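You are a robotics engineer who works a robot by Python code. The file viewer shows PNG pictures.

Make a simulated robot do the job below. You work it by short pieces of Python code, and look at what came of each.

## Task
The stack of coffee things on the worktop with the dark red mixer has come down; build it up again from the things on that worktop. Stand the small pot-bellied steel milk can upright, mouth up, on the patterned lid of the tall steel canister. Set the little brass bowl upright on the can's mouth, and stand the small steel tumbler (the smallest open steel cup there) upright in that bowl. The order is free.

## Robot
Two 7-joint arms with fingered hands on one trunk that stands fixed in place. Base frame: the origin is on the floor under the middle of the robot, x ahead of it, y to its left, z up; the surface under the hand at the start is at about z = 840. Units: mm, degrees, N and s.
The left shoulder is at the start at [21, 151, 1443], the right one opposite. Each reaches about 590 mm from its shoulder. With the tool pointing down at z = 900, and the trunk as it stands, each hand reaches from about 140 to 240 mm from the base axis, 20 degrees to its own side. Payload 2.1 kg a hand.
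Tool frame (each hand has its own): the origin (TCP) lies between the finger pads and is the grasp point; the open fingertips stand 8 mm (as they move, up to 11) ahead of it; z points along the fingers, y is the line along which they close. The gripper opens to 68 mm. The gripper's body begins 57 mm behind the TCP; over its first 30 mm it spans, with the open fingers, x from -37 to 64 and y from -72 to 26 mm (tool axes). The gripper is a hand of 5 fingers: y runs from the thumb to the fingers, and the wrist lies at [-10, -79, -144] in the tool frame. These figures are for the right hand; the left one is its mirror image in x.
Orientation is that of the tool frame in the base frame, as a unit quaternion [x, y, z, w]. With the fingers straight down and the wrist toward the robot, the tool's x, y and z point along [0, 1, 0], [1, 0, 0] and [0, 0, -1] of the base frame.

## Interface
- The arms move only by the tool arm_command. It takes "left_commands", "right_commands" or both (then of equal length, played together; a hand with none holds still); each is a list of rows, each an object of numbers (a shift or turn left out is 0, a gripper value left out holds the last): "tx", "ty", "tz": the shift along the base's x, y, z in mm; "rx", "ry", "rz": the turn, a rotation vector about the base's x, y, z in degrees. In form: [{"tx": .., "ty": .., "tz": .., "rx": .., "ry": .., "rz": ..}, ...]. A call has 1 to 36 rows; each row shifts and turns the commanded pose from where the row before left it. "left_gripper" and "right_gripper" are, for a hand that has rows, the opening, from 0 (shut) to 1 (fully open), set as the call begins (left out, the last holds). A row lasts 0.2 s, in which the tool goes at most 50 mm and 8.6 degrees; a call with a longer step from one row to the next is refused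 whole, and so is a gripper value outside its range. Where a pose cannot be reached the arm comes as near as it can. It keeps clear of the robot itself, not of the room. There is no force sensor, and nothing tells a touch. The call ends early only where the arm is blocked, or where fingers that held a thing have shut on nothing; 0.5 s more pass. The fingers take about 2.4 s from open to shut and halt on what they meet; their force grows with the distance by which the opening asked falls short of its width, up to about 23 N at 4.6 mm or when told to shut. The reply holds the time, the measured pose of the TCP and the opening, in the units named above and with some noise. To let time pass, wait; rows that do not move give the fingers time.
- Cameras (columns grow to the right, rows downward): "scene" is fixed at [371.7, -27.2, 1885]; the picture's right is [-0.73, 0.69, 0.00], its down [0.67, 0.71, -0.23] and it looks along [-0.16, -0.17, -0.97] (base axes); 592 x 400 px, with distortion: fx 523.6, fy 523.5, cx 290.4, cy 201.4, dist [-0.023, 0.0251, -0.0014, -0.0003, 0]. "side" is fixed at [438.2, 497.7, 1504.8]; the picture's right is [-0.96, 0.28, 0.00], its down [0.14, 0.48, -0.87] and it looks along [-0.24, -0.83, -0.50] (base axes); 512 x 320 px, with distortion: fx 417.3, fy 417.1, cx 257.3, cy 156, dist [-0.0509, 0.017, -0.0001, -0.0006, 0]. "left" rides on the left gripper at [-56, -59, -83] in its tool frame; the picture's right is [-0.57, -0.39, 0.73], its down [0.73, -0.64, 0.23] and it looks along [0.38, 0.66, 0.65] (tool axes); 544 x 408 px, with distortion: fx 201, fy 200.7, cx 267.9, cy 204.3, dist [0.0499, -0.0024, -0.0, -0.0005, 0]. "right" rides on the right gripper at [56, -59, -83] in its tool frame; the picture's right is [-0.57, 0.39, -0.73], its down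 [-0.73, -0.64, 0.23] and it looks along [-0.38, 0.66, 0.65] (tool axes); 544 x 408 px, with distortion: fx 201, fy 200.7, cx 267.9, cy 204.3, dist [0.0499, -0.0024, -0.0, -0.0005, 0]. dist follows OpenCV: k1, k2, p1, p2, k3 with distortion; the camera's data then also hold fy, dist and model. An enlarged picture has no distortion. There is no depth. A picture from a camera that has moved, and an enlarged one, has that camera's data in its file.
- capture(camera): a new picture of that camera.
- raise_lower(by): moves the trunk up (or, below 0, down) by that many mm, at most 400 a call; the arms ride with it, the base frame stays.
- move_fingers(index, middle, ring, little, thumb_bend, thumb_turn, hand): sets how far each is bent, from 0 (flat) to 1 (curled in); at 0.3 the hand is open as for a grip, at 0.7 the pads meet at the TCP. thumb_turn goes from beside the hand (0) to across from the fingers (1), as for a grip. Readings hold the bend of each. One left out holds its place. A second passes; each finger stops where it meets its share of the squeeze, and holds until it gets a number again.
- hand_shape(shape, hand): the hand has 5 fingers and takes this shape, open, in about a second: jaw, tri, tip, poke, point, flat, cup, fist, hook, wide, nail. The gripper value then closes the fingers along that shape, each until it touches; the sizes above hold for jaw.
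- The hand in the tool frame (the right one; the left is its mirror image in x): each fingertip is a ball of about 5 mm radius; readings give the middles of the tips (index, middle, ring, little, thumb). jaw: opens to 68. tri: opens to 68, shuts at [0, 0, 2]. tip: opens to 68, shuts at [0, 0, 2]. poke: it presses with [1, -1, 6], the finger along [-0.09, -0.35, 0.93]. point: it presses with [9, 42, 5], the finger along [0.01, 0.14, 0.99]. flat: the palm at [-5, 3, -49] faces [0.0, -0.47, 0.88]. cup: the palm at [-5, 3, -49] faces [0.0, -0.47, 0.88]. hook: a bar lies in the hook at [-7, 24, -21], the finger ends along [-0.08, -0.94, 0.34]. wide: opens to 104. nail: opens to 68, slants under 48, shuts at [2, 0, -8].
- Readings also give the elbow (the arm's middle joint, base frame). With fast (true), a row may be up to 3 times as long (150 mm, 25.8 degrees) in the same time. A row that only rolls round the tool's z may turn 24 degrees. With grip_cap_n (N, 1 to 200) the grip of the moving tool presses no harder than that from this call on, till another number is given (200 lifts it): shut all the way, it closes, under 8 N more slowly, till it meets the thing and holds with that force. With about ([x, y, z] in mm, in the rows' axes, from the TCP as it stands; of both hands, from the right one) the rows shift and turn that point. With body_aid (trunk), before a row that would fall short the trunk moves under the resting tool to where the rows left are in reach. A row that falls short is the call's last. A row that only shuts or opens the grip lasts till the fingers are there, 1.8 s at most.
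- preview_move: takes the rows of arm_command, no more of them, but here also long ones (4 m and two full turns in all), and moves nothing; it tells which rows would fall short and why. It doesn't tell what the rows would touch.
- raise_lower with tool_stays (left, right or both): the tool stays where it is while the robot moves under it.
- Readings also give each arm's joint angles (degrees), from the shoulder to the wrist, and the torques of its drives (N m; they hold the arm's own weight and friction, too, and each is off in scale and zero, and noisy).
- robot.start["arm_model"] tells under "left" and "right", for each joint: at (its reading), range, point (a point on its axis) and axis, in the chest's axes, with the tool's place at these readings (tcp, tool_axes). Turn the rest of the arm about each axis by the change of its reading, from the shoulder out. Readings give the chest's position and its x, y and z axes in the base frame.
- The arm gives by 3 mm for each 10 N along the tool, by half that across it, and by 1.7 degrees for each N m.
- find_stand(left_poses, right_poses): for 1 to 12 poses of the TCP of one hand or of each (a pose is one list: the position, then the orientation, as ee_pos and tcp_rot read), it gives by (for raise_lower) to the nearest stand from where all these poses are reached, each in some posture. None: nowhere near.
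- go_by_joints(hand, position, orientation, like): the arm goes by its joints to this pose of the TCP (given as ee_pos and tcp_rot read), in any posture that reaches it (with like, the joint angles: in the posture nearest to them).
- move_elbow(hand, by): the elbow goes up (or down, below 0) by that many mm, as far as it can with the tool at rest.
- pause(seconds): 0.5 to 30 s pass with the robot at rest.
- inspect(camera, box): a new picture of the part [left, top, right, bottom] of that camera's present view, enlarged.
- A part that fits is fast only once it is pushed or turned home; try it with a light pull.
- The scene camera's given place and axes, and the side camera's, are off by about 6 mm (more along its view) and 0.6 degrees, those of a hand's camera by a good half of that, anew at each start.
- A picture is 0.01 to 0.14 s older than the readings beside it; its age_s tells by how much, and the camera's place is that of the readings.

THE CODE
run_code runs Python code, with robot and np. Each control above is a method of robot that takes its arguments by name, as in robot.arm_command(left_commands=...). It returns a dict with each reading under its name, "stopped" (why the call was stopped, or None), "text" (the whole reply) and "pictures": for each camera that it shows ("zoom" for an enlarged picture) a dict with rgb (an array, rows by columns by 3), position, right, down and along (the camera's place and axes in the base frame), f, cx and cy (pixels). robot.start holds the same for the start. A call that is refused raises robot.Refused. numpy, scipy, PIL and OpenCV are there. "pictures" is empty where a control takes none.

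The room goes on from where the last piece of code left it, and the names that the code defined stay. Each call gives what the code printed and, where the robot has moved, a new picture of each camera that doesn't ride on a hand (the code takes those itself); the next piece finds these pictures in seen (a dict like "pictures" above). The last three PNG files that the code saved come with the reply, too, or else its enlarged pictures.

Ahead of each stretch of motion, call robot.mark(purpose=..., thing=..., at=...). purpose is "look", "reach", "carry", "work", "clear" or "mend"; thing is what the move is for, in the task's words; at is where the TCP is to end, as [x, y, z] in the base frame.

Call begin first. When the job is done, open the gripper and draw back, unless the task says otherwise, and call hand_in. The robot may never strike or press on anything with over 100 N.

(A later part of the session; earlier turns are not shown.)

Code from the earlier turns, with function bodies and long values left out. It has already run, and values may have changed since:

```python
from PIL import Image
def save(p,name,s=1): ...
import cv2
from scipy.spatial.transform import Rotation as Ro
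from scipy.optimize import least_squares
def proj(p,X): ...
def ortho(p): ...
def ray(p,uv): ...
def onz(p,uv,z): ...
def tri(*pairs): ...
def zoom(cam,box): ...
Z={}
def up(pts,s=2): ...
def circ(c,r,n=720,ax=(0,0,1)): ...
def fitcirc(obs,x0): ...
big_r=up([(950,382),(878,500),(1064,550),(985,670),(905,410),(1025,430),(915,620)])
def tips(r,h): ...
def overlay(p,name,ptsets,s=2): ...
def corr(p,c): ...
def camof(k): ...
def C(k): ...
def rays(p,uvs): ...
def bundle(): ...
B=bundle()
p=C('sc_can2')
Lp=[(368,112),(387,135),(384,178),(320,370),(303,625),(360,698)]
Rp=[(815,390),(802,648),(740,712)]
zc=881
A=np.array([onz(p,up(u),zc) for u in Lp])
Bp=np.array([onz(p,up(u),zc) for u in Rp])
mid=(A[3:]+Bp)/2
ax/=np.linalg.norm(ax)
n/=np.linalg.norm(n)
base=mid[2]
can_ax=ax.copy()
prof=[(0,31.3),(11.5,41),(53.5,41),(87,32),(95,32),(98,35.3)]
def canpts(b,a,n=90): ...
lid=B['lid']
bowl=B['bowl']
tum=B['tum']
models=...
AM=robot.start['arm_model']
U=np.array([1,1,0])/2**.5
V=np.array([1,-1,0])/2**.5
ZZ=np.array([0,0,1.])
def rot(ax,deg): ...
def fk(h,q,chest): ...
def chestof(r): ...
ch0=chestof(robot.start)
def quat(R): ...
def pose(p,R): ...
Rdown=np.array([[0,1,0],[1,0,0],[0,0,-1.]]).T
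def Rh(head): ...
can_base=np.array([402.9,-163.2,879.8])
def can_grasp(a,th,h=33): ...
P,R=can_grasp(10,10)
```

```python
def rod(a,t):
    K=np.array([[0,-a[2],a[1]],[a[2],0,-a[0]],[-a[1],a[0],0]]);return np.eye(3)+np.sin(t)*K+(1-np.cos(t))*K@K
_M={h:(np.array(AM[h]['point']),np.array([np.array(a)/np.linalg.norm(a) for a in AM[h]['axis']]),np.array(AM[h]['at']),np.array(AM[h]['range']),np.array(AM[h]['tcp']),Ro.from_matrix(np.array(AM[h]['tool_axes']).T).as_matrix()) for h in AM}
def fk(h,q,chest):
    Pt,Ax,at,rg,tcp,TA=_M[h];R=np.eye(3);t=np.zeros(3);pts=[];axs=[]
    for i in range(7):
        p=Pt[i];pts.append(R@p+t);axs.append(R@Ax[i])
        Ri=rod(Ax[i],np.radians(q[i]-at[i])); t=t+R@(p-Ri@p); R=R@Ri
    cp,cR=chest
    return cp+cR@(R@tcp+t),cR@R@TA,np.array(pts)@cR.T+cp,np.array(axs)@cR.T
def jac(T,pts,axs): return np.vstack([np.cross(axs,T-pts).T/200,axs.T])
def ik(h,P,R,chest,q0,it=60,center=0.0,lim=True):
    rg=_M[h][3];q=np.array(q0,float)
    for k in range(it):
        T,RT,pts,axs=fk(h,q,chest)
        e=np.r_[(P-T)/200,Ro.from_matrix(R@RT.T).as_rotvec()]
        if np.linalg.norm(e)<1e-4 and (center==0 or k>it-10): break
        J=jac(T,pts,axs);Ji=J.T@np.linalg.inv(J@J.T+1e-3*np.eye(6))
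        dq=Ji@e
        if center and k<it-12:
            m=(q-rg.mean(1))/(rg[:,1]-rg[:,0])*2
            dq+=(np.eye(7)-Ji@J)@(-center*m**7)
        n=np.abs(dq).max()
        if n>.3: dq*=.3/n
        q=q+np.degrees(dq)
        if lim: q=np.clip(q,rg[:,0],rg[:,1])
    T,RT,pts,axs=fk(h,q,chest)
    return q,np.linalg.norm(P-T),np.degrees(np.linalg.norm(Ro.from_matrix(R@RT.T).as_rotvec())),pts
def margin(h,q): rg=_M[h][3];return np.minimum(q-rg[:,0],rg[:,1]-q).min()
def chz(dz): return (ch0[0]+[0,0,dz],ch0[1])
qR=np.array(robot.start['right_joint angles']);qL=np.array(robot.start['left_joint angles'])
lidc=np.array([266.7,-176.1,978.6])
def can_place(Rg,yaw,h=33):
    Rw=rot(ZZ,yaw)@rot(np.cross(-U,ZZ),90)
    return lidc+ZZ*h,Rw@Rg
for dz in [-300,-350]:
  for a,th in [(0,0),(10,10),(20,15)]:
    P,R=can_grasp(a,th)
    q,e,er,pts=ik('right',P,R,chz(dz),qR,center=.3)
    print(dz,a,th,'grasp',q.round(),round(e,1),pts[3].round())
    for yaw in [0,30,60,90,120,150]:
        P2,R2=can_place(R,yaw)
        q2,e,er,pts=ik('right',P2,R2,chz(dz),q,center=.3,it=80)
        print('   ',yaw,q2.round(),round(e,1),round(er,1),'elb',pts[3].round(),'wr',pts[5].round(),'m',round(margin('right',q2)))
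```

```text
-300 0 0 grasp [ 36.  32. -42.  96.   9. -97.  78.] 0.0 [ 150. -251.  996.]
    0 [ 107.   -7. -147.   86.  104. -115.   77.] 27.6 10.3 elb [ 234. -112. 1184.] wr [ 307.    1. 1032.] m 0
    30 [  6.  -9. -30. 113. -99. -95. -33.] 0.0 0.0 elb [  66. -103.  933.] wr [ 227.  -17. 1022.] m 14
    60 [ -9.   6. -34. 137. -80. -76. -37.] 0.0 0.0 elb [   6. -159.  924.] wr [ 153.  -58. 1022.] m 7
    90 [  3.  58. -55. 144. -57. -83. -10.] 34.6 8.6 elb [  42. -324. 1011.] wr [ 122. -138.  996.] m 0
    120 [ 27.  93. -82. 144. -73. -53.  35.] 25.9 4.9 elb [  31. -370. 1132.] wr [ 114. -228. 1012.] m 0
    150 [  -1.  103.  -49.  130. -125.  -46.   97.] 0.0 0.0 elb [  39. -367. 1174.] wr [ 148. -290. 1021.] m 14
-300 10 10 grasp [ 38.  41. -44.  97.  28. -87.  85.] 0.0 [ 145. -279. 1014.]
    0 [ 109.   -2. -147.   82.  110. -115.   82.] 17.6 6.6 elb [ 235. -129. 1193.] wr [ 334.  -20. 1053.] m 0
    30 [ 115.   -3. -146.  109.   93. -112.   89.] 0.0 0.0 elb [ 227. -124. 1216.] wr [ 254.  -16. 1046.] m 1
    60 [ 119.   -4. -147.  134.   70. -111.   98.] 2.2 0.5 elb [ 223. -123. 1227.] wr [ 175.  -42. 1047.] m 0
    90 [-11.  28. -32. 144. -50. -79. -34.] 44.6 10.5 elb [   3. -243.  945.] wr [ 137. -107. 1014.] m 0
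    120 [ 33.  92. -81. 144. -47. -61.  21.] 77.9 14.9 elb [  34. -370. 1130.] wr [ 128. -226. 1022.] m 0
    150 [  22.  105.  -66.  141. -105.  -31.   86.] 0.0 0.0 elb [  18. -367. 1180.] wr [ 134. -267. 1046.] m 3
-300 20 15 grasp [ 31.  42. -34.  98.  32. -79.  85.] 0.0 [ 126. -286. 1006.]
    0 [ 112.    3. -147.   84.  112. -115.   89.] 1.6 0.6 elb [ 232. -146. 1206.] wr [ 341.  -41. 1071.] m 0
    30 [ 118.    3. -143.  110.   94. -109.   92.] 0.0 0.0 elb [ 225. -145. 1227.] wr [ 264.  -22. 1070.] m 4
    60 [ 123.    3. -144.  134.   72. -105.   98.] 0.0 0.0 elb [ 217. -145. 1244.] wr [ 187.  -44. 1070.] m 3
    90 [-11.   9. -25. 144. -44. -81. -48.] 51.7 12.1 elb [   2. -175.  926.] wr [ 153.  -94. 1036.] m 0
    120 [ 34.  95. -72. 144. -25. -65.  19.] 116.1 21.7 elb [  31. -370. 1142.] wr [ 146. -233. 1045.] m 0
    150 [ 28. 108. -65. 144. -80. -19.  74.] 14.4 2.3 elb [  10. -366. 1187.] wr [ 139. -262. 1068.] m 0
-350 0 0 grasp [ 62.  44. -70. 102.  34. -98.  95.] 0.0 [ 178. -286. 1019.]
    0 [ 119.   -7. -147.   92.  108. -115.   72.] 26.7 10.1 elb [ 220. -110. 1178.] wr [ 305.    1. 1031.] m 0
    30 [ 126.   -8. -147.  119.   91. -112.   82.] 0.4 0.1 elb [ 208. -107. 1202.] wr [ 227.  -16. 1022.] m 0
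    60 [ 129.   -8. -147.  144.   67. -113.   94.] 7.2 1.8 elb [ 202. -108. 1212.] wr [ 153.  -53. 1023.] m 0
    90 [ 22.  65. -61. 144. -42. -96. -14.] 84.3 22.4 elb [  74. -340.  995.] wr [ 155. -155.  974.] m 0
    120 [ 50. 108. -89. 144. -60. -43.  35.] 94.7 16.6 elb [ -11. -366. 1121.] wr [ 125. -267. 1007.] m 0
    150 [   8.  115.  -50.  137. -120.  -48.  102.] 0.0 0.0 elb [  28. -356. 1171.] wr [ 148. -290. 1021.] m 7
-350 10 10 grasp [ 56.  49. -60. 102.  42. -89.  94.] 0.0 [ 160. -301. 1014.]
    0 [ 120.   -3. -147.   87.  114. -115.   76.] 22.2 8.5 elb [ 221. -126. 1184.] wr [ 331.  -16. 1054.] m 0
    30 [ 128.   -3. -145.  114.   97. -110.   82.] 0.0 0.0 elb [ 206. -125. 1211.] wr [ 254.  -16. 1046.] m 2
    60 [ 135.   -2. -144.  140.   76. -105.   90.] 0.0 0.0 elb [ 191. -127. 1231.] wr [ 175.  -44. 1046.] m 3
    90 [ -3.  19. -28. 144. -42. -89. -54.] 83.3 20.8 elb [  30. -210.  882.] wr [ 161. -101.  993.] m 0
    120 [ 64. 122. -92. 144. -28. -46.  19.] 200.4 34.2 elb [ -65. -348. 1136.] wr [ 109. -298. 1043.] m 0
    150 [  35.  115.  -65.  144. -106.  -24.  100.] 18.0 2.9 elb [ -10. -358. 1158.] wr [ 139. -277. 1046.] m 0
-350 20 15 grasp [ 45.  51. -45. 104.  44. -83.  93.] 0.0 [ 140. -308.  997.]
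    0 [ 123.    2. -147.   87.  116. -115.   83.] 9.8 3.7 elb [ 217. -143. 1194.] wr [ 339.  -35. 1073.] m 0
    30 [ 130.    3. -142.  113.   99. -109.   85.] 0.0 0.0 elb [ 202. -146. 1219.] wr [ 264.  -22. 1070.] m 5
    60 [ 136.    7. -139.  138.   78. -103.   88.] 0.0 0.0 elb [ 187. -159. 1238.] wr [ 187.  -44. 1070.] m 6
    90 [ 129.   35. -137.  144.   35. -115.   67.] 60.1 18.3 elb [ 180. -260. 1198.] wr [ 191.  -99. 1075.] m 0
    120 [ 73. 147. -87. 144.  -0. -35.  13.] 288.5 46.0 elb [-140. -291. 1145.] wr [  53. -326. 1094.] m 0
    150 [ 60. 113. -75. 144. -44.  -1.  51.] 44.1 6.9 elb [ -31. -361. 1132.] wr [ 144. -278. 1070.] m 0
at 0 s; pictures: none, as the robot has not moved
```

```python
rng=np.random.default_rng(0)
def iks(h,P,R,chest,n=10):
    rg=_M[h][3];out=[]
    for i in range(n):
        q0=rg[:,0]+(rg[:,1]-rg[:,0])*(.15+.7*rng.random(7))
        q,e,er,pts=ik(h,P,R,chest,q0,it=55,center=.3)
        if e<.5 and er<.3 and not any(np.abs(q-o[0]).max()<35 for o in out): out.append((q,margin(h,q),pts))
    return sorted(out,key=lambda o:-o[1])
def can_graspD(a,th,h=33):
    return can_base-U*h,rot(U,th)@rot(V,a)@Rh(135)
import time;t=time.time()
for dz in [-300,-380]:
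  for a,th in [(0,-10),(0,-20),(10,-20),(10,-30)]:
    P,R=can_graspD(a,th)
    for q,m,pts in iks('right',P,R,chz(dz))[:3]: print(dz,a,th,'D',q.round(),round(m),pts[3].round(),pts[5].round())
for name,Rg in [('A',can_grasp(10,5)[1]),('D',can_graspD(10,-20)[1])]:
  for dz in [-200,-300]:
    for yaw in [30,60,120,150,180,210,240]:
        P2,R2=can_place(Rg,yaw)
        for q,m,pts in iks('right',P2,R2,chz(dz),6)[:2]: print(name,dz,yaw,q.round(),round(m),pts[3].round(),pts[5].round())
print(time.time()-t)
```

```text
-300 0 -10 D [ 77.  19. -99.  21. -63.  92.  44.] 19 [ 229. -198. 1090.] [ 424. -217. 1035.]
-300 0 -10 D [  72.   19.  -72.   21.   92.  -97. -135.] 18 [ 228. -197. 1084.] [ 424. -217. 1035.]
-300 0 -10 D [ 78.  -1. 105.  21.  91.  98.  24.] 17 [ 234. -173. 1090.] [ 424. -217. 1035.]
-300 0 -20 D [ 71.  32. -79.  53. -88.  88.  64.] 27 [ 211. -244. 1082.] [ 404. -197. 1042.]
-300 0 -20 D [  70.   32.  -78.   53.   91.  -88. -116.] 27 [ 210. -244. 1080.] [ 404. -197. 1042.]
-300 0 -20 D [ 84. -17. 111.  53.  83.  85.   9.] 6 [ 235. -110. 1112.] [ 404. -197. 1042.]
-300 10 -20 D [ 65.  39. -71.  63. -90.  83.  60.] 32 [ 193. -268. 1072.] [ 387. -215. 1042.]
-300 10 -20 D [  62.   38.  -64.   63.   86.  -86. -120.] 29 [ 191. -265. 1064.] [ 387. -215. 1042.]
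-300 10 -20 D [ 88. -17. 117.  63.  87.  82.  -6.] 6 [ 236. -107. 1124.] [ 387. -215. 1042.]
-300 10 -30 D [  80.   43. -100.   76.  -83.   65.   70.] 47 [ 195. -281. 1109.] [ 367. -195. 1044.]
-300 10 -30 D [  57.   40.  -60.   76.   73.  -85. -112.] 30 [ 180. -274. 1054.] [ 367. -195. 1044.]
-300 10 -30 D [ 96. -23. 128.  76.  83.  65. -12.] 0 [ 231.  -85. 1148.] [ 367. -195. 1044.]
-380 0 -10 D [ 89.  30. -98.  43. -62.  98.  58.] 17 [ 223. -238. 1056.] [ 424. -217. 1035.]
-380 0 -10 D [ 96.  -9. 118.  43.  73. 102.  15.] 13 [ 241. -139. 1074.] [ 424. -217. 1035.]
-380 0 -20 D [  90.   36.  -95.   62.  108.  -91. -110.] 24 [ 212. -260. 1059.] [ 404. -197. 1042.]
-380 0 -20 D [ 89.  37. -94.  62. -72.  91.  70.] 24 [ 212. -260. 1058.] [ 404. -197. 1042.]
-380 10 -20 D [ 91.  44. -97.  71. -68.  82.  65.] 33 [ 197. -283. 1062.] [ 387. -215. 1042.]
-380 10 -20 D [105. -19. 124.  71.  74.  86.  -5.] 4 [ 232. -100. 1105.] [ 387. -215. 1042.]
-380 10 -30 D [ 89.  47. -93.  83. -82.  79.  74.] 36 [ 189. -293. 1059.] [ 367. -195. 1044.]
-380 10 -30 D [  79.   46.  -77.   83.   90.  -87. -105.] 28 [ 188. -291. 1035.] [ 367. -195. 1044.]
-380 10 -30 D [-63. 144.  38.  83. -49.  56.  63.] 3 [ 197. -265. 1131.] [ 367. -195. 1044.]
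A -200 30 [  3. -11. -24.  94. -92. -97.  -4.] 12 [  55. -100. 1032.] [ 240.  -17. 1046.]
A -200 60 [-14.   4. -31. 117. -81. -75. -10.] 27 [ -10. -154. 1026.] [ 164.  -52. 1046.]
A -200 120 [ 28.  75. -94. 131. -72. -59.  38.] 13 [  57. -355. 1171.] [ 108. -203. 1046.]
A -200 120 [-41.  30.   0. 131.   3.  -4. -65.] 13 [ -84. -258. 1083.] [ 108. -203. 1046.]
A -200 150 [ 36.  84. -95. 116.  54.  39. -88.] 28 [  48. -365. 1204.] [ 143. -279. 1046.]
A -200 150 [-22.  79. -30. 116.  39.  31. -76.] 28 [  21. -363. 1186.] [ 143. -279. 1046.]
A -200 180 [ -7.  66. -22.  93. -25.  63. -18.] 51 [  33. -346. 1143.] [ 210. -327. 1046.]
A -200 180 [  54.   77. -101.   93.    7.   60.  -43.] 46 [  77. -358. 1196.] [ 211. -327. 1046.]
A -200 210 [ 40.  58. -65.  64. -28.  98. -24.] 17 [ 117. -323. 1146.] [ 293. -335. 1046.]
A -300 30 [  11.  -13.  -27.  113.  -96. -100.  -32.] 10 [ 82. -90. 941.] [ 240.  -17. 1046.]
A -300 30 [ 116.   -4. -146.  113.   90. -111.   90.] 1 [ 226. -123. 1220.] [ 240.  -17. 1046.]
A -300 60 [ -6.  -4. -31. 138. 103.  80. 139.] 6 [  18. -124.  925.] [ 164.  -52. 1046.]
A -300 60 [ -4.  -1. -33. 138. -76. -83. -40.] 6 [  24. -134.  924.] [ 164.  -52. 1046.]
A -300 150 [  91.  107. -123.  137.   21.   18.  -43.] 7 [ -21. -366. 1129.] [ 143. -279. 1046.]
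A -300 150 [ 19. 106. -62. 137.  61.  32. -80.] 7 [  21. -367. 1183.] [ 143. -279. 1046.]
A -300 180 [ 30.  93. -59. 112.   1.  56. -22.] 32 [  37. -370. 1143.] [ 210. -327. 1046.]
A -300 180 [-12.  46.  22. 112. -52.  79.  27.] 32 [  14. -315.  998.] [ 210. -327. 1046.]
A -300 210 [ 68.  73. -86.  86. -14.  92. -13.] 23 [ 102. -353. 1112.] [ 293. -335. 1046.]
A -300 210 [ 33.  67. -38.  86. -27.  97.   0.] 18 [  92. -346. 1070.] [ 293. -335. 1046.]
D -200 60 [  3. -19. -14.  85.  80. 108.  -7.] 4 [  56.  -73. 1040.] [ 249.  -13. 1027.]
D -200 60 [  84.   -3. -147.   85.   93. -115.  -91.] 0 [ 235. -124. 1197.] [ 249.  -13. 1027.]
D -200 120 [-23.  27. -32. 125. 107.  73.  -9.] 19 [ -38. -238. 1051.] [ 117. -110. 1027.]
D -200 120 [  17.   49.  -81.  125.  -54. -109. -171.] 1 [  71. -298. 1088.] [ 117. -110. 1027.]
D -200 150 [  31.   70. -101.  126.  -63.  -80. -154.] 18 [  68. -347. 1155.] [ 104. -193. 1027.]
D -200 150 [-38.   2.  11. 126.  45.  -8.  47.] 18 [ -95. -164. 1057.] [ 104. -193. 1027.]
D -200 180 [   0.   79.  -59.  114. -102.  -41. -120.] 30 [  34. -361. 1180.] [ 134. -272. 1027.]
D -200 180 [-26.  10.  26. 114.  96. -48.   4.] 30 [ -54. -198. 1042.] [ 134. -273. 1027.]
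D -200 210 [ 13.  73. -56.  91.  11.  47. 124.] 48 [  54. -353. 1165.] [ 200. -326. 1027.]
D -200 210 [  53.   75. -106.   91.   31.   51.  109.] 41 [  81. -355. 1189.] [ 200. -326. 1027.]
D -200 240 [ 18.  40. -13.  60. 124. -96. -20.] 19 [  98. -287. 1089.] [ 284. -339. 1027.]
D -300 60 [   8.  -18.  -22.  107. -109. -110.  144.] 5 [ 74. -73. 944.] [ 249.  -13. 1027.]
D -300 60 [ 110.   -4. -146.  107.  -72.  113.   88.] 1 [ 233. -122. 1198.] [ 249.  -13. 1027.]
D -300 180 [  66.  102. -109.  137.  -86.  -28. -125.] 7 [  -0. -369. 1144.] [ 134. -272. 1027.]
D -300 180 [-32.  26.  30. 137.  84. -40.  43.] 7 [ -60. -259.  970.] [ 134. -273. 1027.]
D -300 210 [-18.  98. -22. 112.  30.  43. 121.] 32 [  51. -368. 1158.] [ 200. -326. 1027.]
D -300 210 [-12.  36.  26. 112. 113. -69.  20.] 32 [   8. -288.  972.] [ 200. -326. 1027.]
D -300 240 [  77.   74. -103.   85.   -2.   73.  148.] 24 [ 103. -353. 1118.] [ 284. -339. 1027.]
D -300 240 [ 15.  46.   0.  85. 128. -93.   5.] 22 [  85. -308. 1003.] [ 284. -339. 1027.]
3.005608558654785
at 0 s; pictures: none, as the robot has not moved
```

```python
Rr=rot([0,1,0],-20)@Rdown
for z in [1200,1100,1050,1000,950,900,800]:
    row=[]
    for x in [200,280,320,360,400,430,460]:
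        W=np.array([x,-151,z]);P=W-Rr@[-10,-79,-144]
        r=robot.find_stand(right_poses=[pose(P,Rr)])
        need=z+np.sqrt(max(422**2-(x-21)**2,0))-1443
        row.append((r.get('by'),round(need)))
    print(z,row)
def rows_to(P0,R0,P1,R1,n=1):
    d=(P1-P0)/n;w=np.degrees(Ro.from_matrix(R1@R0.T).as_rotvec())/n
    return [dict(tx=float(d[0]),ty=float(d[1]),tz=float(d[2]),rx=float(w[0]),ry=float(w[1]),rz=float(w[2])) for i in range(n)]
def cur(r,h='right'): return np.array(r[h+'_ee_pos'],float),Ro.from_quat(r[h+'_tcp_rot']).as_matrix()
P,R=can_grasp(10,5)
print(robot.preview_move(right_commands=rows_to(*cur(robot.start),P,R))['text'])
```

```text
1200 [(0.0, 139), (-100.0, 90), (-100.0, 55), (-200.0, 8), (-300.0, -57), (-300.0, -139), (None, -243)]
1100 [(-100.0, 39), (-200.0, -10), (-200.0, -45), (-300.0, -92), (-400.0, -157), (-400.0, -239), (None, -343)]
1050 [(-100.0, -11), (-200.0, -60), (-300.0, -95), (-300.0, -142), (-400.0, -207), (-400.0, -289), (None, -393)]
1000 [(-200.0, -61), (-300.0, -110), (-300.0, -145), (-400.0, -192), (-500.0, -257), (-500.0, -339), (None, -443)]
950 [(-200.0, -111), (-300.0, -160), (-400.0, -195), (-400.0, -242), (-500.0, -307), (-500.0, -389), (-500.0, -493)]
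900 [(-300.0, -161), (-400.0, -210), (-400.0, -245), (-500.0, -292), (-500.0, -357), (-600.0, -439), (-600.0, -543)]
800 [(-400.0, -261), (-400.0, -310), (-500.0, -345), (-500.0, -392), (-600.0, -457), (-600.0, -539), (-600.0, -643)]
right hand would fall short: row 1 (row 1: the arm is stretched; short by 91.0 mm and 11.0 degrees; the last pose is in reach with the trunk moved by -150.0 mm; with body_aid the robot looks for a place from which the rows are in reach)
right fingertips at the last pose, as now bent (base frame): [[407.0, -208.0, 876.0], [400.0, -216.0, 873.0], [392.0, -224.0, 874.0], [383.0, -232.0, 884.0], [350.0, -157.0, 883.0]]
at 0 s; pictures: scene, side
```

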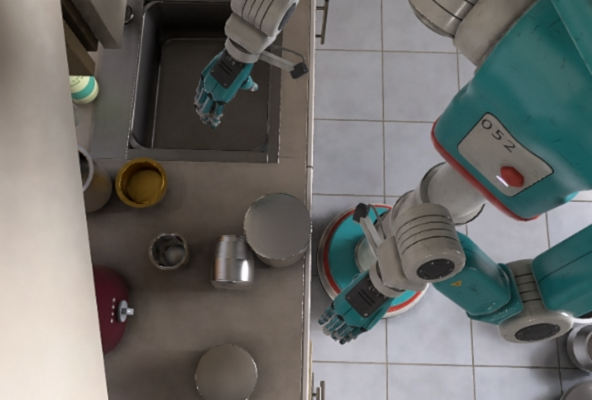

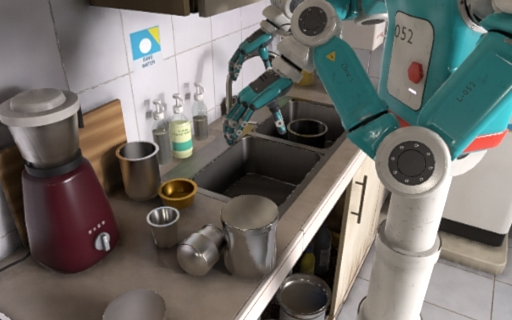

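```python
PL,RL=cur(robot.start,'left')
def totool(X): 
    x=RL.T@(X-PL); x[0]*=-1; return x.round(1)
for n,o in {'thball':[('l_0',up((520,565))),('si_h',up((897,533),3))],
 'little':[('sc_hl',up((742,515))),('si_h',up((703,520),3))],'ring':[('sc_hl',up((625,470))),('si_h',up((637,500),3))],'mid':[('sc_hl',up((500,392))),('si_h',up((592,465),3))],
 'screw':[('sc_hl',up((752,368))),('si_h',up((737,355),3))],'screw2':[('sc_hl',up((962,180))),('si_h',up((915,227),3))]}.items():
    X,e=tri(*[(C(k),u) for k,u in o]);print(n,totool(X),np.round(e,1))
def onx(p,uv,x):
    v=ray(p,uv);o=p['position'];n=-RL[:,0]
    return totool(o+v*((x-(o-PL)@n)/(v@n)))
print('thenar',onx(C('l_0'),up((450,515)),0),onx(C('l_0'),up((365,490)),0),'dip',onx(C('l_0'),up((603,597)),0))
for uv in [(740,552),(830,512),(930,440),(1020,400),(1070,320)]: print('palm',onx(C('si_h'),up(uv,3),-33))
Z['sc_arm']=zoom('scene',[310,185,480,350]);Z['si_arm']=zoom('side',[215,0,400,150])
def mir(P): P=np.atleast_2d(np.array(P,float)).copy();P[:,0]*=-1;return P
pts=PL+mir([[56,-59,-83],[-10,-79,-144],[-10,-45,-100],[-5,3,-49]])@RL.T
overlay(C('sc_arm'),'a.png',[pts,robot.start['left_elbow']]);overlay(C('si_arm'),'b.png',[pts,robot.start['left_elbow']])
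Z['si_cab']=zoom('side',[0,0,300,180]);save(Z['si_cab'],'c.png',2)
```

```text
thball [  3.9 -28.5 -32.5] [0.6 0.6]
little [-31.6  12.7 -53.5] [0.5 0.5]
ring [-20.   18.7 -52.7] [0. 0.]
mid [ -5.6  22.2 -52.7] [0.5 0.5]
screw [-20.3   4.1 -72.9] [0.1 0.1]
screw2 [-20.4 -21.8 -89.2] [0.1 0.1]
thenar [ -0.  -15.9 -41.2] [  0.  -11.7 -56.8] dip [  0.  -34.5  -9.1]
palm [-33.    7.1 -48.7]
palm [-33.   -6.  -53.3]
palm [-33.  -20.5 -62.5]
palm [-33.  -33.6 -67.1]
palm [-33.  -40.5 -78.2]
at 0 s; pictures: a.png, b.png, c.png
```

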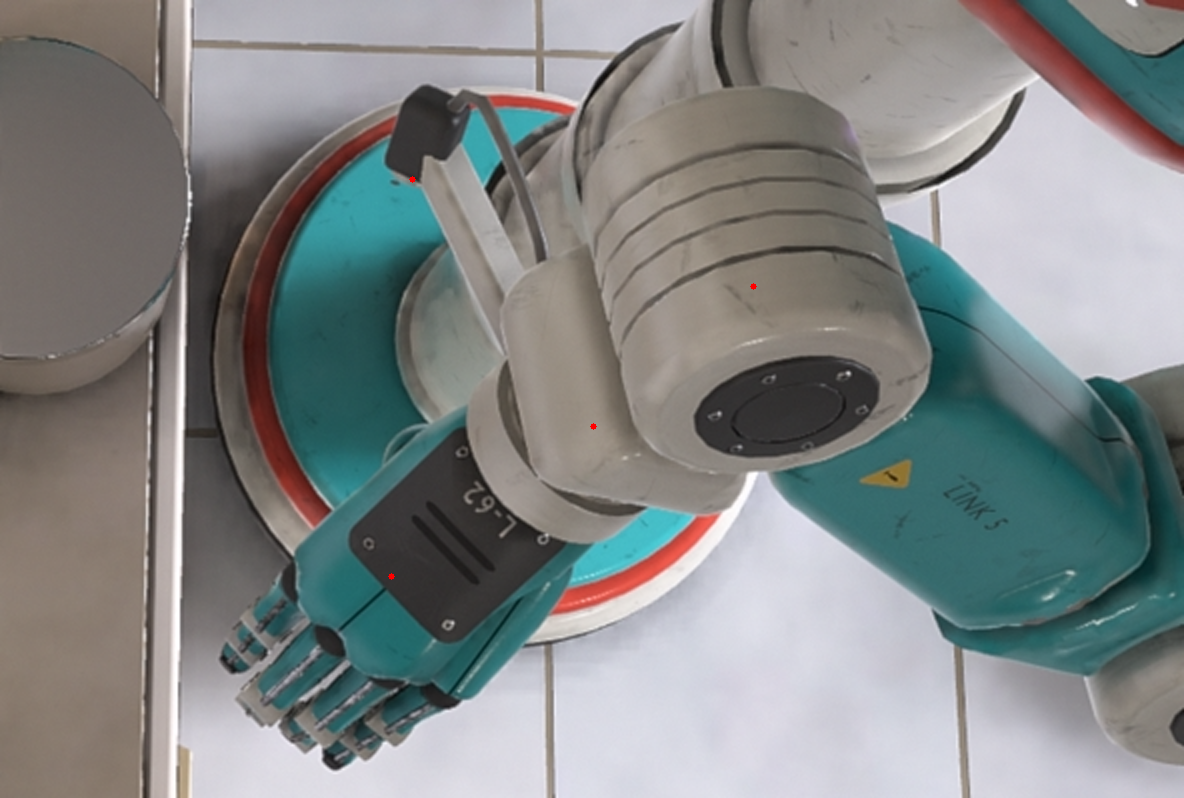

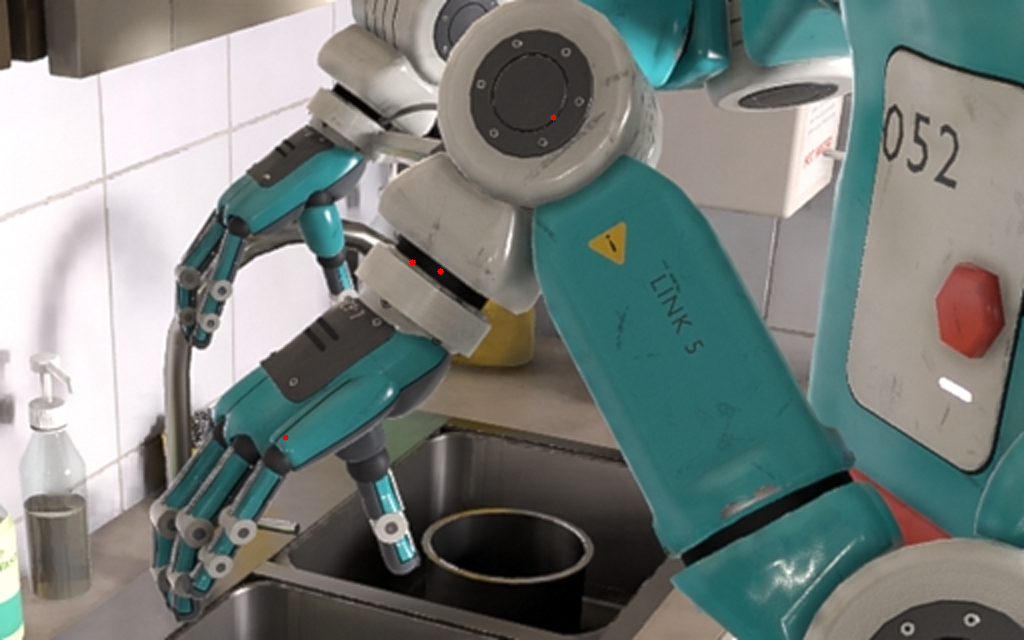

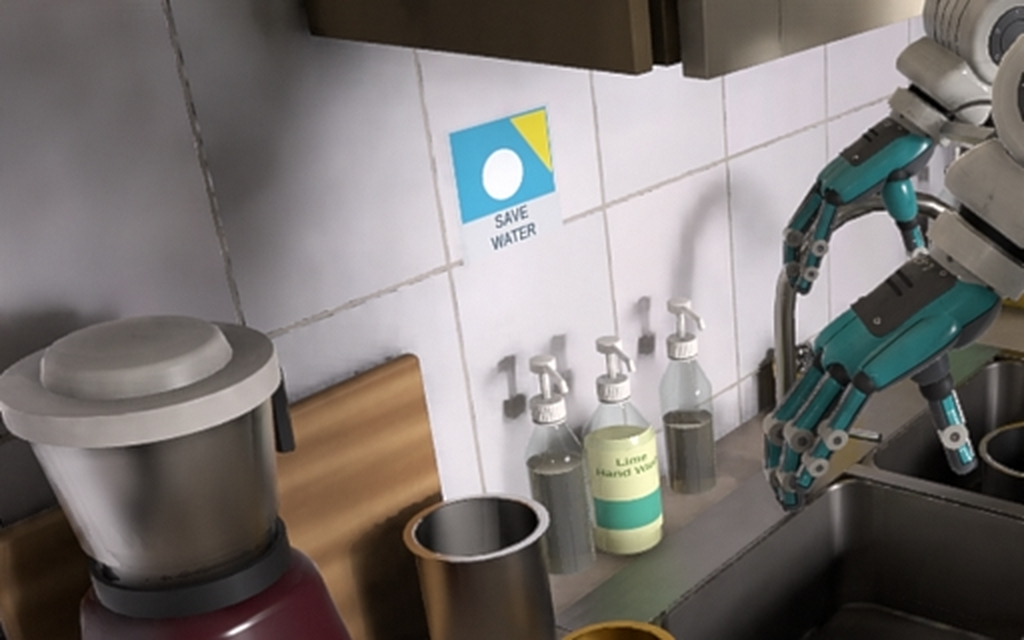

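```python
def seg(a,b,r,n=6): return [(*(np.array(a,float)+(np.array(b,float)-a)*t),r) for t in np.linspace(0,1,n)]
FA=np.array([0,.609,.793]);WR=np.array([-10,-79,-144.])
def hand_spheres(tp):
    tp=np.array(tp,float);S=[]
    kn=np.array([[8,20,-50],[-5.6,22,-52],[-20,19,-52],[-31.6,13,-53.]])
    for k,t in zip(kn,tp[:4]):
        d=t-k;L=np.linalg.norm(d);nrm=np.cross(d/L,[1,0,0]);nrm*=np.sign(nrm[1])
        m=(k+t)/2+nrm*5
        S+=seg(k,m,6)+seg(m,t,5.5)
    S+=seg([3,-15,-57],tp[4],6,10)+seg([3,-15,-57],np.array([3,-15,-57])*.65+tp[4]*.35,10,3)
    for x in [-29,-18,-7,5]: S+=seg([x,12,-55],[x*.6-4,-28,-80],10,6)
    S+=[(*p,3) for p in circ(WR+FA*70,20,16,FA)]+[(*p,3) for p in circ(WR+FA*58,20,16,FA)]
    cam=np.array([56,-59,-83.]);al=np.array([-.38,.66,.65])
    S+=[(*(cam-al*9),13)]+seg(cam-al*9,WR+FA*62,6)
    return np.array(S)
def arm_spheres(q,chest,P,R,tp,h='right'):
    H=hand_spheres(tp)
    if h=='left': H[:,0]*=-1
    S=[np.c_[P+H[:,:3]@R.T,H[:,3]]]
    if q is not None:
        T,RT,pts,axs=fk(h,q,chest);off=P-T;W=pts[5]+off;E=pts[3]+off;a6=axs[5];f=R@FA;s=np.cross(a6,f)
        A=[(*p,3) for k in(-31,0,31) for p in circ(W+a6*k,27,16,a6)]
        A+=[(*(W+f*d+a6*i*18+s*j*20),7) for d in (30,48) for i in(-1,0,1) for j in(-1,0,1)]
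        A+=seg(W+(E-W)*.15,E,33,10)+[(*E,52)]+seg(E,pts[1],42,6)
        S.append(np.array(A))
    return np.vstack(S)
def dcyl(S,c,r,z0,z1):
    dr=np.linalg.norm(S[:,:2]-np.array(c)[:2],axis=1)-r;dz=np.maximum(S[:,2]-z1,z0-S[:,2])
    return np.where((dr<0)&(dz<0),np.maximum(dr,dz),np.hypot(np.maximum(dr,0),np.maximum(dz,0)))-S[:,3]
SL=arm_spheres(qL,ch0,PL,RL,mir(robot.start['left_fingertips']),'left')
def drawS(p,S,name,s=2):
    im=cv2.resize(np.asarray(p['rgb']).astype('uint8'),None,fx=s,fy=s,interpolation=cv2.INTER_CUBIC)
    for (u,v),x in zip((proj(p,S[:,:3])+.5)*s,S):
        cv2.circle(im,(int(u),int(v)),int(s*p['f']*x[3]/((x[:3]-p['position'])@p['along'])),(255,0,0),1)
    Image.fromarray(im).save(name)
drawS(C('sc_arm'),SL,'a.png');drawS(C('si_arm'),SL,'b.png')
TPW=[[5,56,-10],[-7,58,-9],[-19,57,-11],[-31,53,-24],[0,-56,-10]]
for dz in [-180]:
  for h in [30]:
   for a in [-10,0,10]:
    for th in [0,10,15,20,25]:
        P,R=can_grasp(a,th,h);q,e,er,pts=ik('right',P,R,chz(dz),qR,center=.3)
        S=arm_spheres(q,chz(dz),P,R,TPW)
        d=dcyl(S,lidc,60.4,840,979);i=d.argmin()
        print(dz,h,a,th,q.round(),round(e),'canister',d.min().round(1),(R.T@(S[i,:3]-P)).round(),'tum',dcyl(S,tum,37,840,915).min().round(1),'top',(S[:,2]-S[:,3]).min().round())
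```

```text
-180 30 -10 0 [ 32.  11. -36.  54. -12. -73.  74.] 0 canister 2.9 [-24. -68. -92.] tum 21.3 top 883.0
-180 30 -10 10 [ 38.  13. -38.  48.   3. -73.  67.] 0 canister 11.7 [-21. -69. -91.] tum 19.3 top 873.0
-180 30 -10 15 [ 42.  12. -39.  42.  10. -72.  63.] 0 canister 18.0 [-20. -70. -91.] tum 17.8 top 868.0
-180 30 -10 20 [ 46.  11. -40.  33.  16. -70.  58.] 0 canister 19.6 [  0. -56. -10.] tum 16.8 top 864.0
-180 30 -10 25 [ 54.   6. -39.  13.  21. -62.  50.] 1 canister 20.8 [ -0. -56. -10.] tum 16.2 top 859.0
-180 30 0 0 [ 25.  14. -31.  65. -12. -68.  75.] 0 canister -13.0 [-25. -68. -92.] tum 20.8 top 883.0
-180 30 0 10 [ 31.  17. -33.  60.   4. -69.  69.] 0 canister -2.8 [-22. -69. -91.] tum 19.8 top 873.0
-180 30 0 15 [ 34.  18. -34.  56.  11. -69.  66.] 0 canister 4.4 [-21. -70. -91.] tum 18.7 top 868.0
-180 30 0 20 [ 37.  18. -35.  50.  18. -69.  62.] 0 canister 12.0 [-19. -70. -91.] tum 18.1 top 863.0
-180 30 0 25 [ 42.  17. -35.  42.  25. -68.  57.] 0 canister 19.3 [  0. -56. -10.] tum 17.9 top 858.0
-180 30 10 0 [ 19.  16. -25.  71. -11. -60.  76.] 0 canister -19.6 [-25. -68. -92.] tum 20.4 top 882.0
-180 30 10 10 [ 24.  19. -27.  67.   5. -63.  71.] 0 canister -9.4 [-23. -69. -92.] tum 20.0 top 872.0
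-180 30 10 15 [ 27.  21. -28.  64.  13. -64.  68.] 0 canister -5.2 [-22. -69. -91.] tum 20.2 top 867.0
-180 30 10 20 [ 30.  21. -29.  59.  21. -64.  65.] 0 canister -0.3 [-21. -70. -91.] tum 20.0 top 862.0
-180 30 10 25 [ 34.  21. -30.  53.  28. -64.  61.] 0 canister 7.7 [-19. -70. -90.] tum 20.3 top 857.0
at 0 s; pictures: a.png, b.png
```

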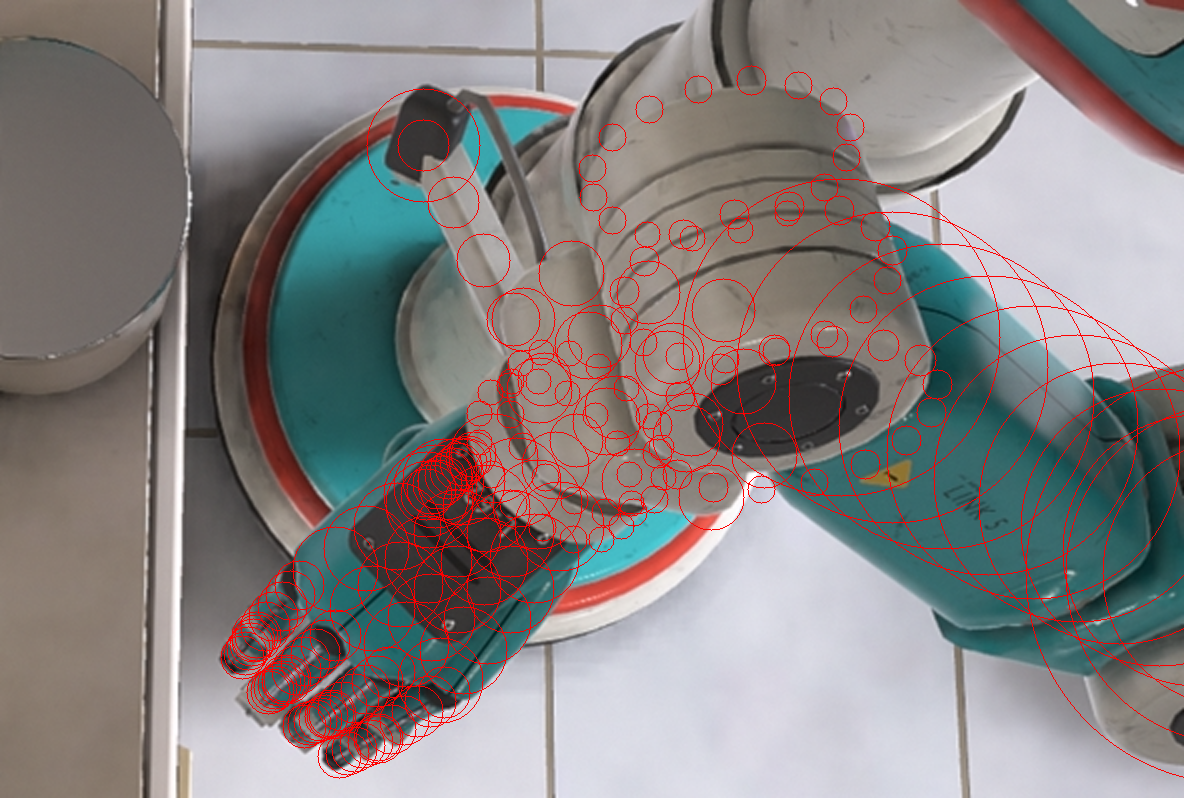

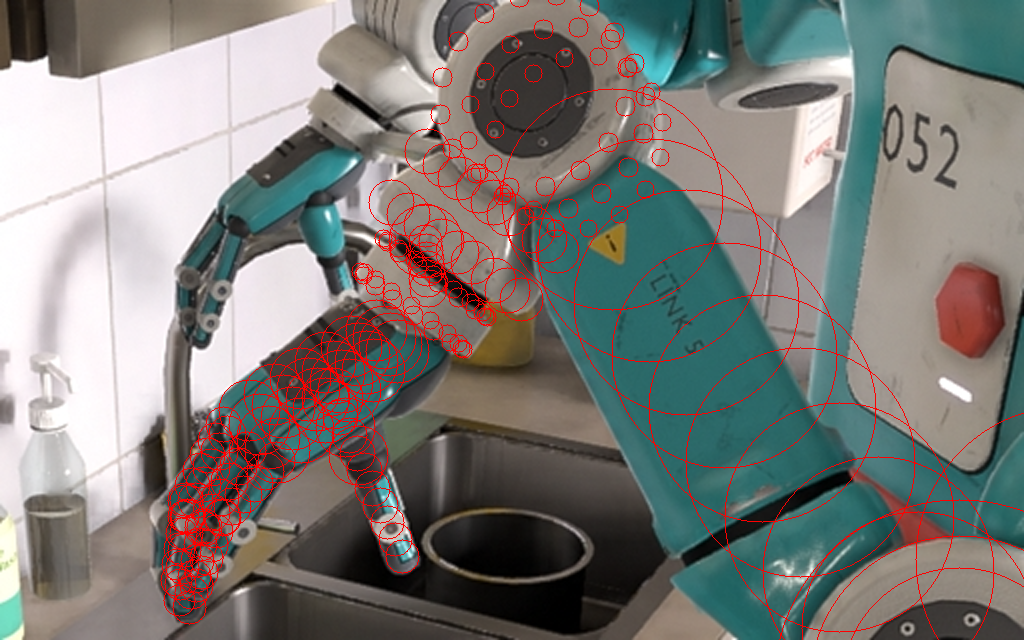

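```python
def path_rows(poses,maxd=45,maxa=8):
    rows=[]
    for (P0,R0),(P1,R1) in zip(poses[:-1],poses[1:]):
        n=int(np.ceil(max(np.linalg.norm(P1-P0)/maxd,np.degrees(Ro.from_matrix(R1@R0.T).magnitude())/maxa,1e-6)))
        rows+=rows_to(P0,R0,P1,R1,n)
    return rows
Pg,Rg=can_grasp(0,25,30)
for dz in [-190,-230]:
  for yaw in [30,45,60,75,90,120,150,170,190,210]:
    P2,R2=can_place(Rg,yaw,30)
    s=np.array([0,0,-dz])
    poses=[cur(robot.start),(Pg+s+[0,0,70],Rg),(Pg+s,Rg),(Pg+s+[0,0,100],Rg),(P2+s+[0,0,40],R2),(P2+s,R2)]
    rows=path_rows(poses,200,20)
    r=robot.preview_move(right_commands=rows)
    print(dz,yaw,len(rows),'turn',round(np.degrees(Ro.from_matrix(R2@Rg.T).magnitude())),'wrist',(P2+R2@WR).round(),r['text'].split('\n')[0][:330])
print({k:v for k,v in r.items() if k!='pictures'})
```

```text
-190 30 11 turn 94 wrist [ 299.  -15. 1019.] right hand would fall short: row 9, 10, 11 (row 9: the arm would meet the other arm; short by 18.0 mm and 13.0 degrees; the last pose is in reach with the trunk moved by 50.0 mm; with body_aid the robot looks for a place from which the rows are in reach)
-190 45 11 turn 98 wrist [ 256.  -12. 1019.] right hand would fall short: row 9, 10, 11 (row 9: the arm would meet the other arm; short by 28.0 mm and 21.0 degrees; the last pose is in reach with the trunk moved by 50.0 mm; with body_aid the robot looks for a place from which the rows are in reach)
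-190 60 12 turn 104 wrist [ 214.  -21. 1019.] right hand would fall short: row 9, 10, 11, 12 (row 9: the arm would meet the other arm; short by 14.0 mm and 11.0 degrees; another posture of the arm reaches the last pose; with body_aid the robot looks for a place from which the rows are in reach)
-190 75 12 turn 112 wrist [ 175.  -40. 1019.] right hand would fall short: row 9, 10, 11, 12 (row 9: the arm would meet the other arm; short by 14.0 mm and 11.0 degrees; another posture of the arm reaches the last pose; with body_aid the robot looks for a place from which the rows are in reach)
-190 90 12 turn 120 wrist [ 143.  -68. 1019.] right hand would fall short: row 9, 10, 11, 12 (row 9: the arm would meet the other arm; short by 24.0 mm and 21.0 degrees; another posture of the arm reaches the last pose; with body_aid the robot looks for a place from which the rows are in reach)
-190 120 13 turn 139 wrist [ 106. -144. 1019.] right hand would fall short: row 9, 10, 11, 12, 13 (row 9: the arm would meet the other arm; short by 20.0 mm and 21.0 degrees; another posture of the arm reaches the last pose; with body_aid the robot looks for a place from which the rows are in reach)
-190 150 14 turn 159 wrist [ 111. -229. 1019.] every row is in reach
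-190 170 15 turn 173 wrist [ 139. -279. 1019.] every row is in reach
-190 190 15 turn 173 wrist [ 181. -317. 1019.] every row is in reach
-190 210 14 turn 159 wrist [ 235. -337. 1019.] every row is in reach
-230 30 11 turn 94 wrist [ 299.  -15. 1019.] right hand would fall short: row 9, 10, 11 (row 9: the arm would meet the other arm; short by 7.0 mm and 5.0 degrees; the last pose is in reach with the trunk moved by -350.0 mm; with body_aid the robot looks for a place from which the rows are in reach)
-230 45 11 turn 98 wrist [ 256.  -12. 1019.] right hand would fall short: row 9, 10, 11 (row 9: the arm would meet the other arm; short by 16.0 mm and 12.0 degrees; the last pose is in reach with the trunk moved by 50.0 mm; with body_aid the robot looks for a place from which the rows are in reach)
-230 60 12 turn 104 wrist [ 214.  -21. 1019.] right hand would fall short: row 9, 10, 11, 12 (row 9: the arm would meet the other arm; short by 4.0 mm and 3.0 degrees; another posture of the arm reaches the last pose; with body_aid the robot looks for a place from which the rows are in reach)
-230 75 12 turn 112 wrist [ 175.  -40. 1019.] right hand would fall short: row 9, 10, 11, 12 (row 9: the arm would meet the other arm; short by 12.0 mm and 10.0 degrees; another posture of the arm reaches the last pose; with body_aid the robot looks for a place from which the rows are in reach)
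-230 90 12 turn 120 wrist [ 143.  -68. 1019.] right hand would fall short: row 9, 10, 11, 12 (row 9: the arm would meet the other arm; short by 23.0 mm and 21.0 degrees; another posture of the arm reaches the last pose; with body_aid the robot looks for a place from which the rows are in reach)
-230 120 13 turn 139 wrist [ 106. -144. 1019.] right hand would fall short: row 9, 10, 11, 12, 13 (row 9: the arm would meet the other arm; short by 20.0 mm and 21.0 degrees; another posture of the arm reaches the last pose; with body_aid the robot looks for a place from which the rows are in reach)
-230 150 14 turn 159 wrist [ 111. -229. 1019.] every row is in reach
-230 170 15 turn 173 wrist [ 139. -279. 1019.] every row is in reach
-230 190 15 turn 173 wrist [ 181. -317. 1019.] every row is in reach
-230 210 14 turn 159 wrist [ 235. -337. 1019.] every row is in reach
{'stopped': None, 'text': 'every row is in reach\nright fingertips at the last pose, as now bent (base frame): [[236.0, -149.0, 1235.0], [236.0, -147.0, 1246.0], [234.0, -150.0, 1257.0], [228.0, -160.0, 1267.0], [295.0, -199.0, 1239.0]]', 'every row is in reach': '', 'right fingertips at the last pose, as now bent (base frame)': [[236.0, -149.0, 1235.0], [236.0, -147.0, 1246.0], [234.0, -150.0, 1257.0], [228.0, -160.0, 1267.0], [295.0, -199.0, 1239.0]]}
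at 0 s; pictures: scene, side
```

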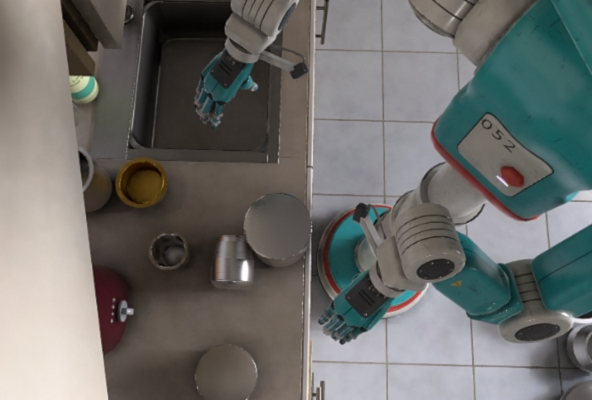

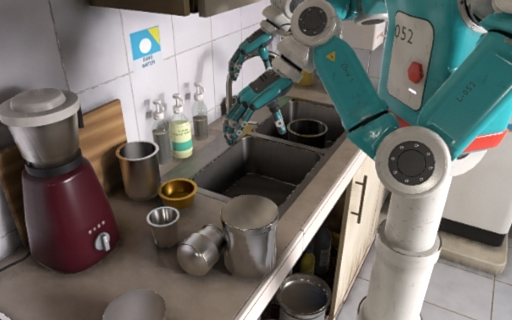

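```python
PLpark=np.array([300,230,1235.]);RLpark=rot([0,1,0],-25)@Rdown
Z0=dict(tx=0.,ty=0.,tz=0.)
lrows=path_rows([(PL,RL),(PLpark,RLpark)],200,20)
print(robot.preview_move(left_commands=lrows)['text'])
def sim(poses,q0,chest,tp,obs,held=None,verbose=True):
    q=np.array(q0,float);log=[];mins={}
    for k,((P0,R0),(P1,R1)) in enumerate(zip(poses[:-1],poses[1:])):
        w=Ro.from_matrix(R1@R0.T).as_rotvec();n=int(max(np.linalg.norm(P1-P0)/15,np.degrees(np.linalg.norm(w))/5))+1
        for t in np.linspace(0,1,n+1)[1:]:
            P=P0+(P1-P0)*t;R=Ro.from_rotvec(w*t).as_matrix()@R0
            q,e,er,pts=ik('right',P,R,chest,q,it=30)
            S=arm_spheres(q,chest,P,R,tp)
            if held is not None: S=np.vstack([S,np.c_[P+held@R.T,np.zeros(len(held))]])
            for nme,o in obs.items():
                d=dcyl(S,*o);i=d.argmin()
                if d[i]<mins.get((k,nme),(1e9,))[0]: mins[(k,nme)]=(round(float(d[i]),1),round(float(t),2),(R.T@(S[i,:3]-P)).round())
        if verbose: print(k,q.round(),'err',round(e,1),'elb',pts[3].round(),{n_:v for (k_,n_),v in mins.items() if k_==k and v[0]<45})
    return q
for dz in [-190]:
  for yaw in [30,45,60,75,90,105,120,135,150,170]:
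    P2,R2=can_place(Rg,yaw,30)
    s=np.array([0,0,-dz])
    poses=[cur(robot.start),(Pg+s+[0,0,70],Rg),(Pg+s,Rg),(Pg+s+[0,0,100],Rg),(P2+s+[0,0,40],R2),(P2+s,R2)]
    rows=path_rows(poses,200,20)
    r=robot.preview_move(right_commands=rows,left_commands=lrows+[Z0]*(len(rows)-len(lrows)))
    print(dz,yaw,len(rows),r['text'].split('\n')[0][:230])
```

```text
every row is in reach
left fingertips at the last pose, as now bent (base frame): [[334.0, 228.0, 1250.0], [336.0, 239.0, 1250.0], [334.0, 250.0, 1252.0], [328.0, 260.0, 1262.0], [264.0, 232.0, 1218.0]]
-190 30 11 right hand would fall short: row 10, 11 (row 10: joint 3, 6 at its end (1 is at the shoulder); short by 14.0 mm and 10.0 degrees; the last pose is in reach with the trunk moved by 50.0 mm; with body_aid the robot looks for a place
-190 45 11 every row is in reach
-190 60 12 every row is in reach
-190 75 12 every row is in reach
-190 90 12 every row is in reach
-190 105 13 every row is in reach
-190 120 13 every row is in reach
-190 135 14 every row is in reach
-190 150 14 every row is in reach
-190 170 15 every row is in reach
at 0 s; pictures: scene, side
```

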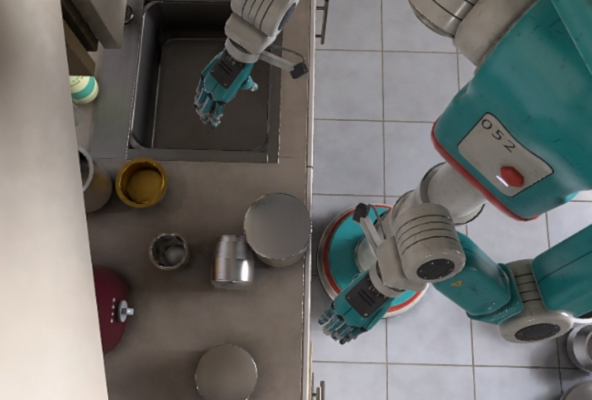

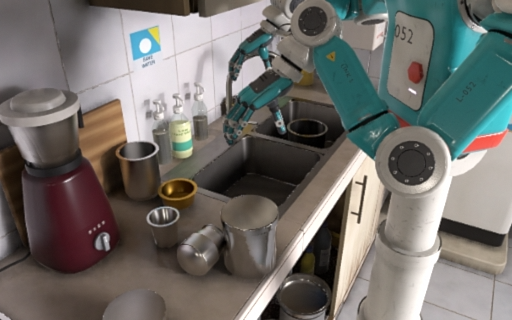

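```python
def sil_res(p,uv,b,a,prof):
    # signed distance of rays to a solid of revolution (convex pieces)
    hs=np.concatenate([np.linspace(h0,h1,12) for (h0,_),(h1,_) in zip(prof[:-1],prof[1:])])
    out=[]
    rings=[proj(p,circ(b+a*h,r,180,a)) for h,r in prof]
    hulls=[cv2.convexHull(np.vstack([r0,r1]).astype('float32')) for r0,r1 in zip(rings[:-1],rings[1:])]
    sc=((b-p['position'])@p['along'])/p['f']
    return np.array([-max(cv2.pointPolygonTest(H,(float(u),float(v)),True) for H in hulls)*sc for u,v in uv])
obs=[('sc_can2',up([(367,116),(386,150),(350,275),(317,410),(305,590),(332,664),(420,706),(550,716),(700,716),(772,682),(805,600),(814,420),(797,290),(450,91),(550,89),(680,98)])),
 ('si_can2',up([(253,350),(275,450),(350,539),(470,574),(535,555),(600,487),(685,368),(275,283),(350,213),(460,136),(515,83),(575,58),(650,85)])),
 ('r_can2',up([(450,96),(600,125),(700,185),(766,300),(769,450),(745,565),(743,690),(650,733),(520,741)])),
 ('l_a',up([(795,430),(805,520),(880,544),(870,367),(1000,347),(810,392)]))]
def canmodel(x):
    a=np.array([np.cos(np.radians(x[3])),np.sin(np.radians(x[3])),0])
    return x[:3],a,[(0,x[4]),(11.3,x[5]),(53,x[5]),(86,x[6]),(x[8]-3,x[6]),(x[8]-2,x[7]),(x[8],x[7])]
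def f(x): return np.concatenate([sil_res(C(k),uv,*canmodel(x)) for k,uv in obs])
s=least_squares(f,[*can_base,-135,31,40.5,32.3,35.5,97],diff_step=None,jac=lambda x:np.array([(f(x+.05*e)-f(x-.05*e))/.1 for e in np.eye(9)]).T)
print(s.x,s.fun.round(1));canx=s.x
cb,ca,prof=canmodel(canx);m=cb+ca*canx[8];print('mouth uv',m@U,m@V,'rim to canister axis',np.linalg.norm((m-V*canx[7]-lidc)[:2]))
print('canister foot',[np.linalg.norm((onz(C('sc_can2'),up(u),841)-lidc)[:2]).round(1) for u in [(850,330),(905,385),(1040,447),(1120,456)]])
big_sc=up([(215,105),(195,35),(200,195),(165,240)]);big_si=up([(403,540),(550,518),(475,495),(475,565),(425,508),(530,545)])
big=fitcirc([(C('r_b'),big_r),(C('sc_b'),big_sc),(C('si_cab'),big_si)],[470,-510,970,55]);print(big);big=big[0]
```

```text
[ 402.62 -163.84  878.03 -135.05   31.11   40.78   32.48   36.29   95.11] [-0.1  0.2  0.2  0.3  0.2  0.5 -0.1 -0.  -0.2  0.5 -0.2 -0.2  0.   0.1  0.1  0.2  0.  -0.7 -0.3  0.  -0.5 -0.1  0.  -0.6 -0.6 -0.7 -0.2  0.4 -0.   0.  -0.1
 -0.   0.2  0.3  0.6  0.1 -0.3 -0.4 -0.1  0.2  0.7  0.4 -0.9  0.5]
mouth uv 73.733874446067 400.45534363974963 rim to canister axis 51.970074974395295
canister foot [np.float64(57.6), np.float64(57.5), np.float64(57.1), np.float64(57.3)]
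(array([ 486.63, -520.64,  973.11,   56.7 ]), array([-0.2, -1.2,  0. , -1.5, -1.2, -1.4, -2.6,  0.3,  0.7,  0.8, -0.9, -1.5,  1.5,  0.7,  4.1,  2.3,  0.3]))
at 0 s; pictures: none, as the robot has not moved
```

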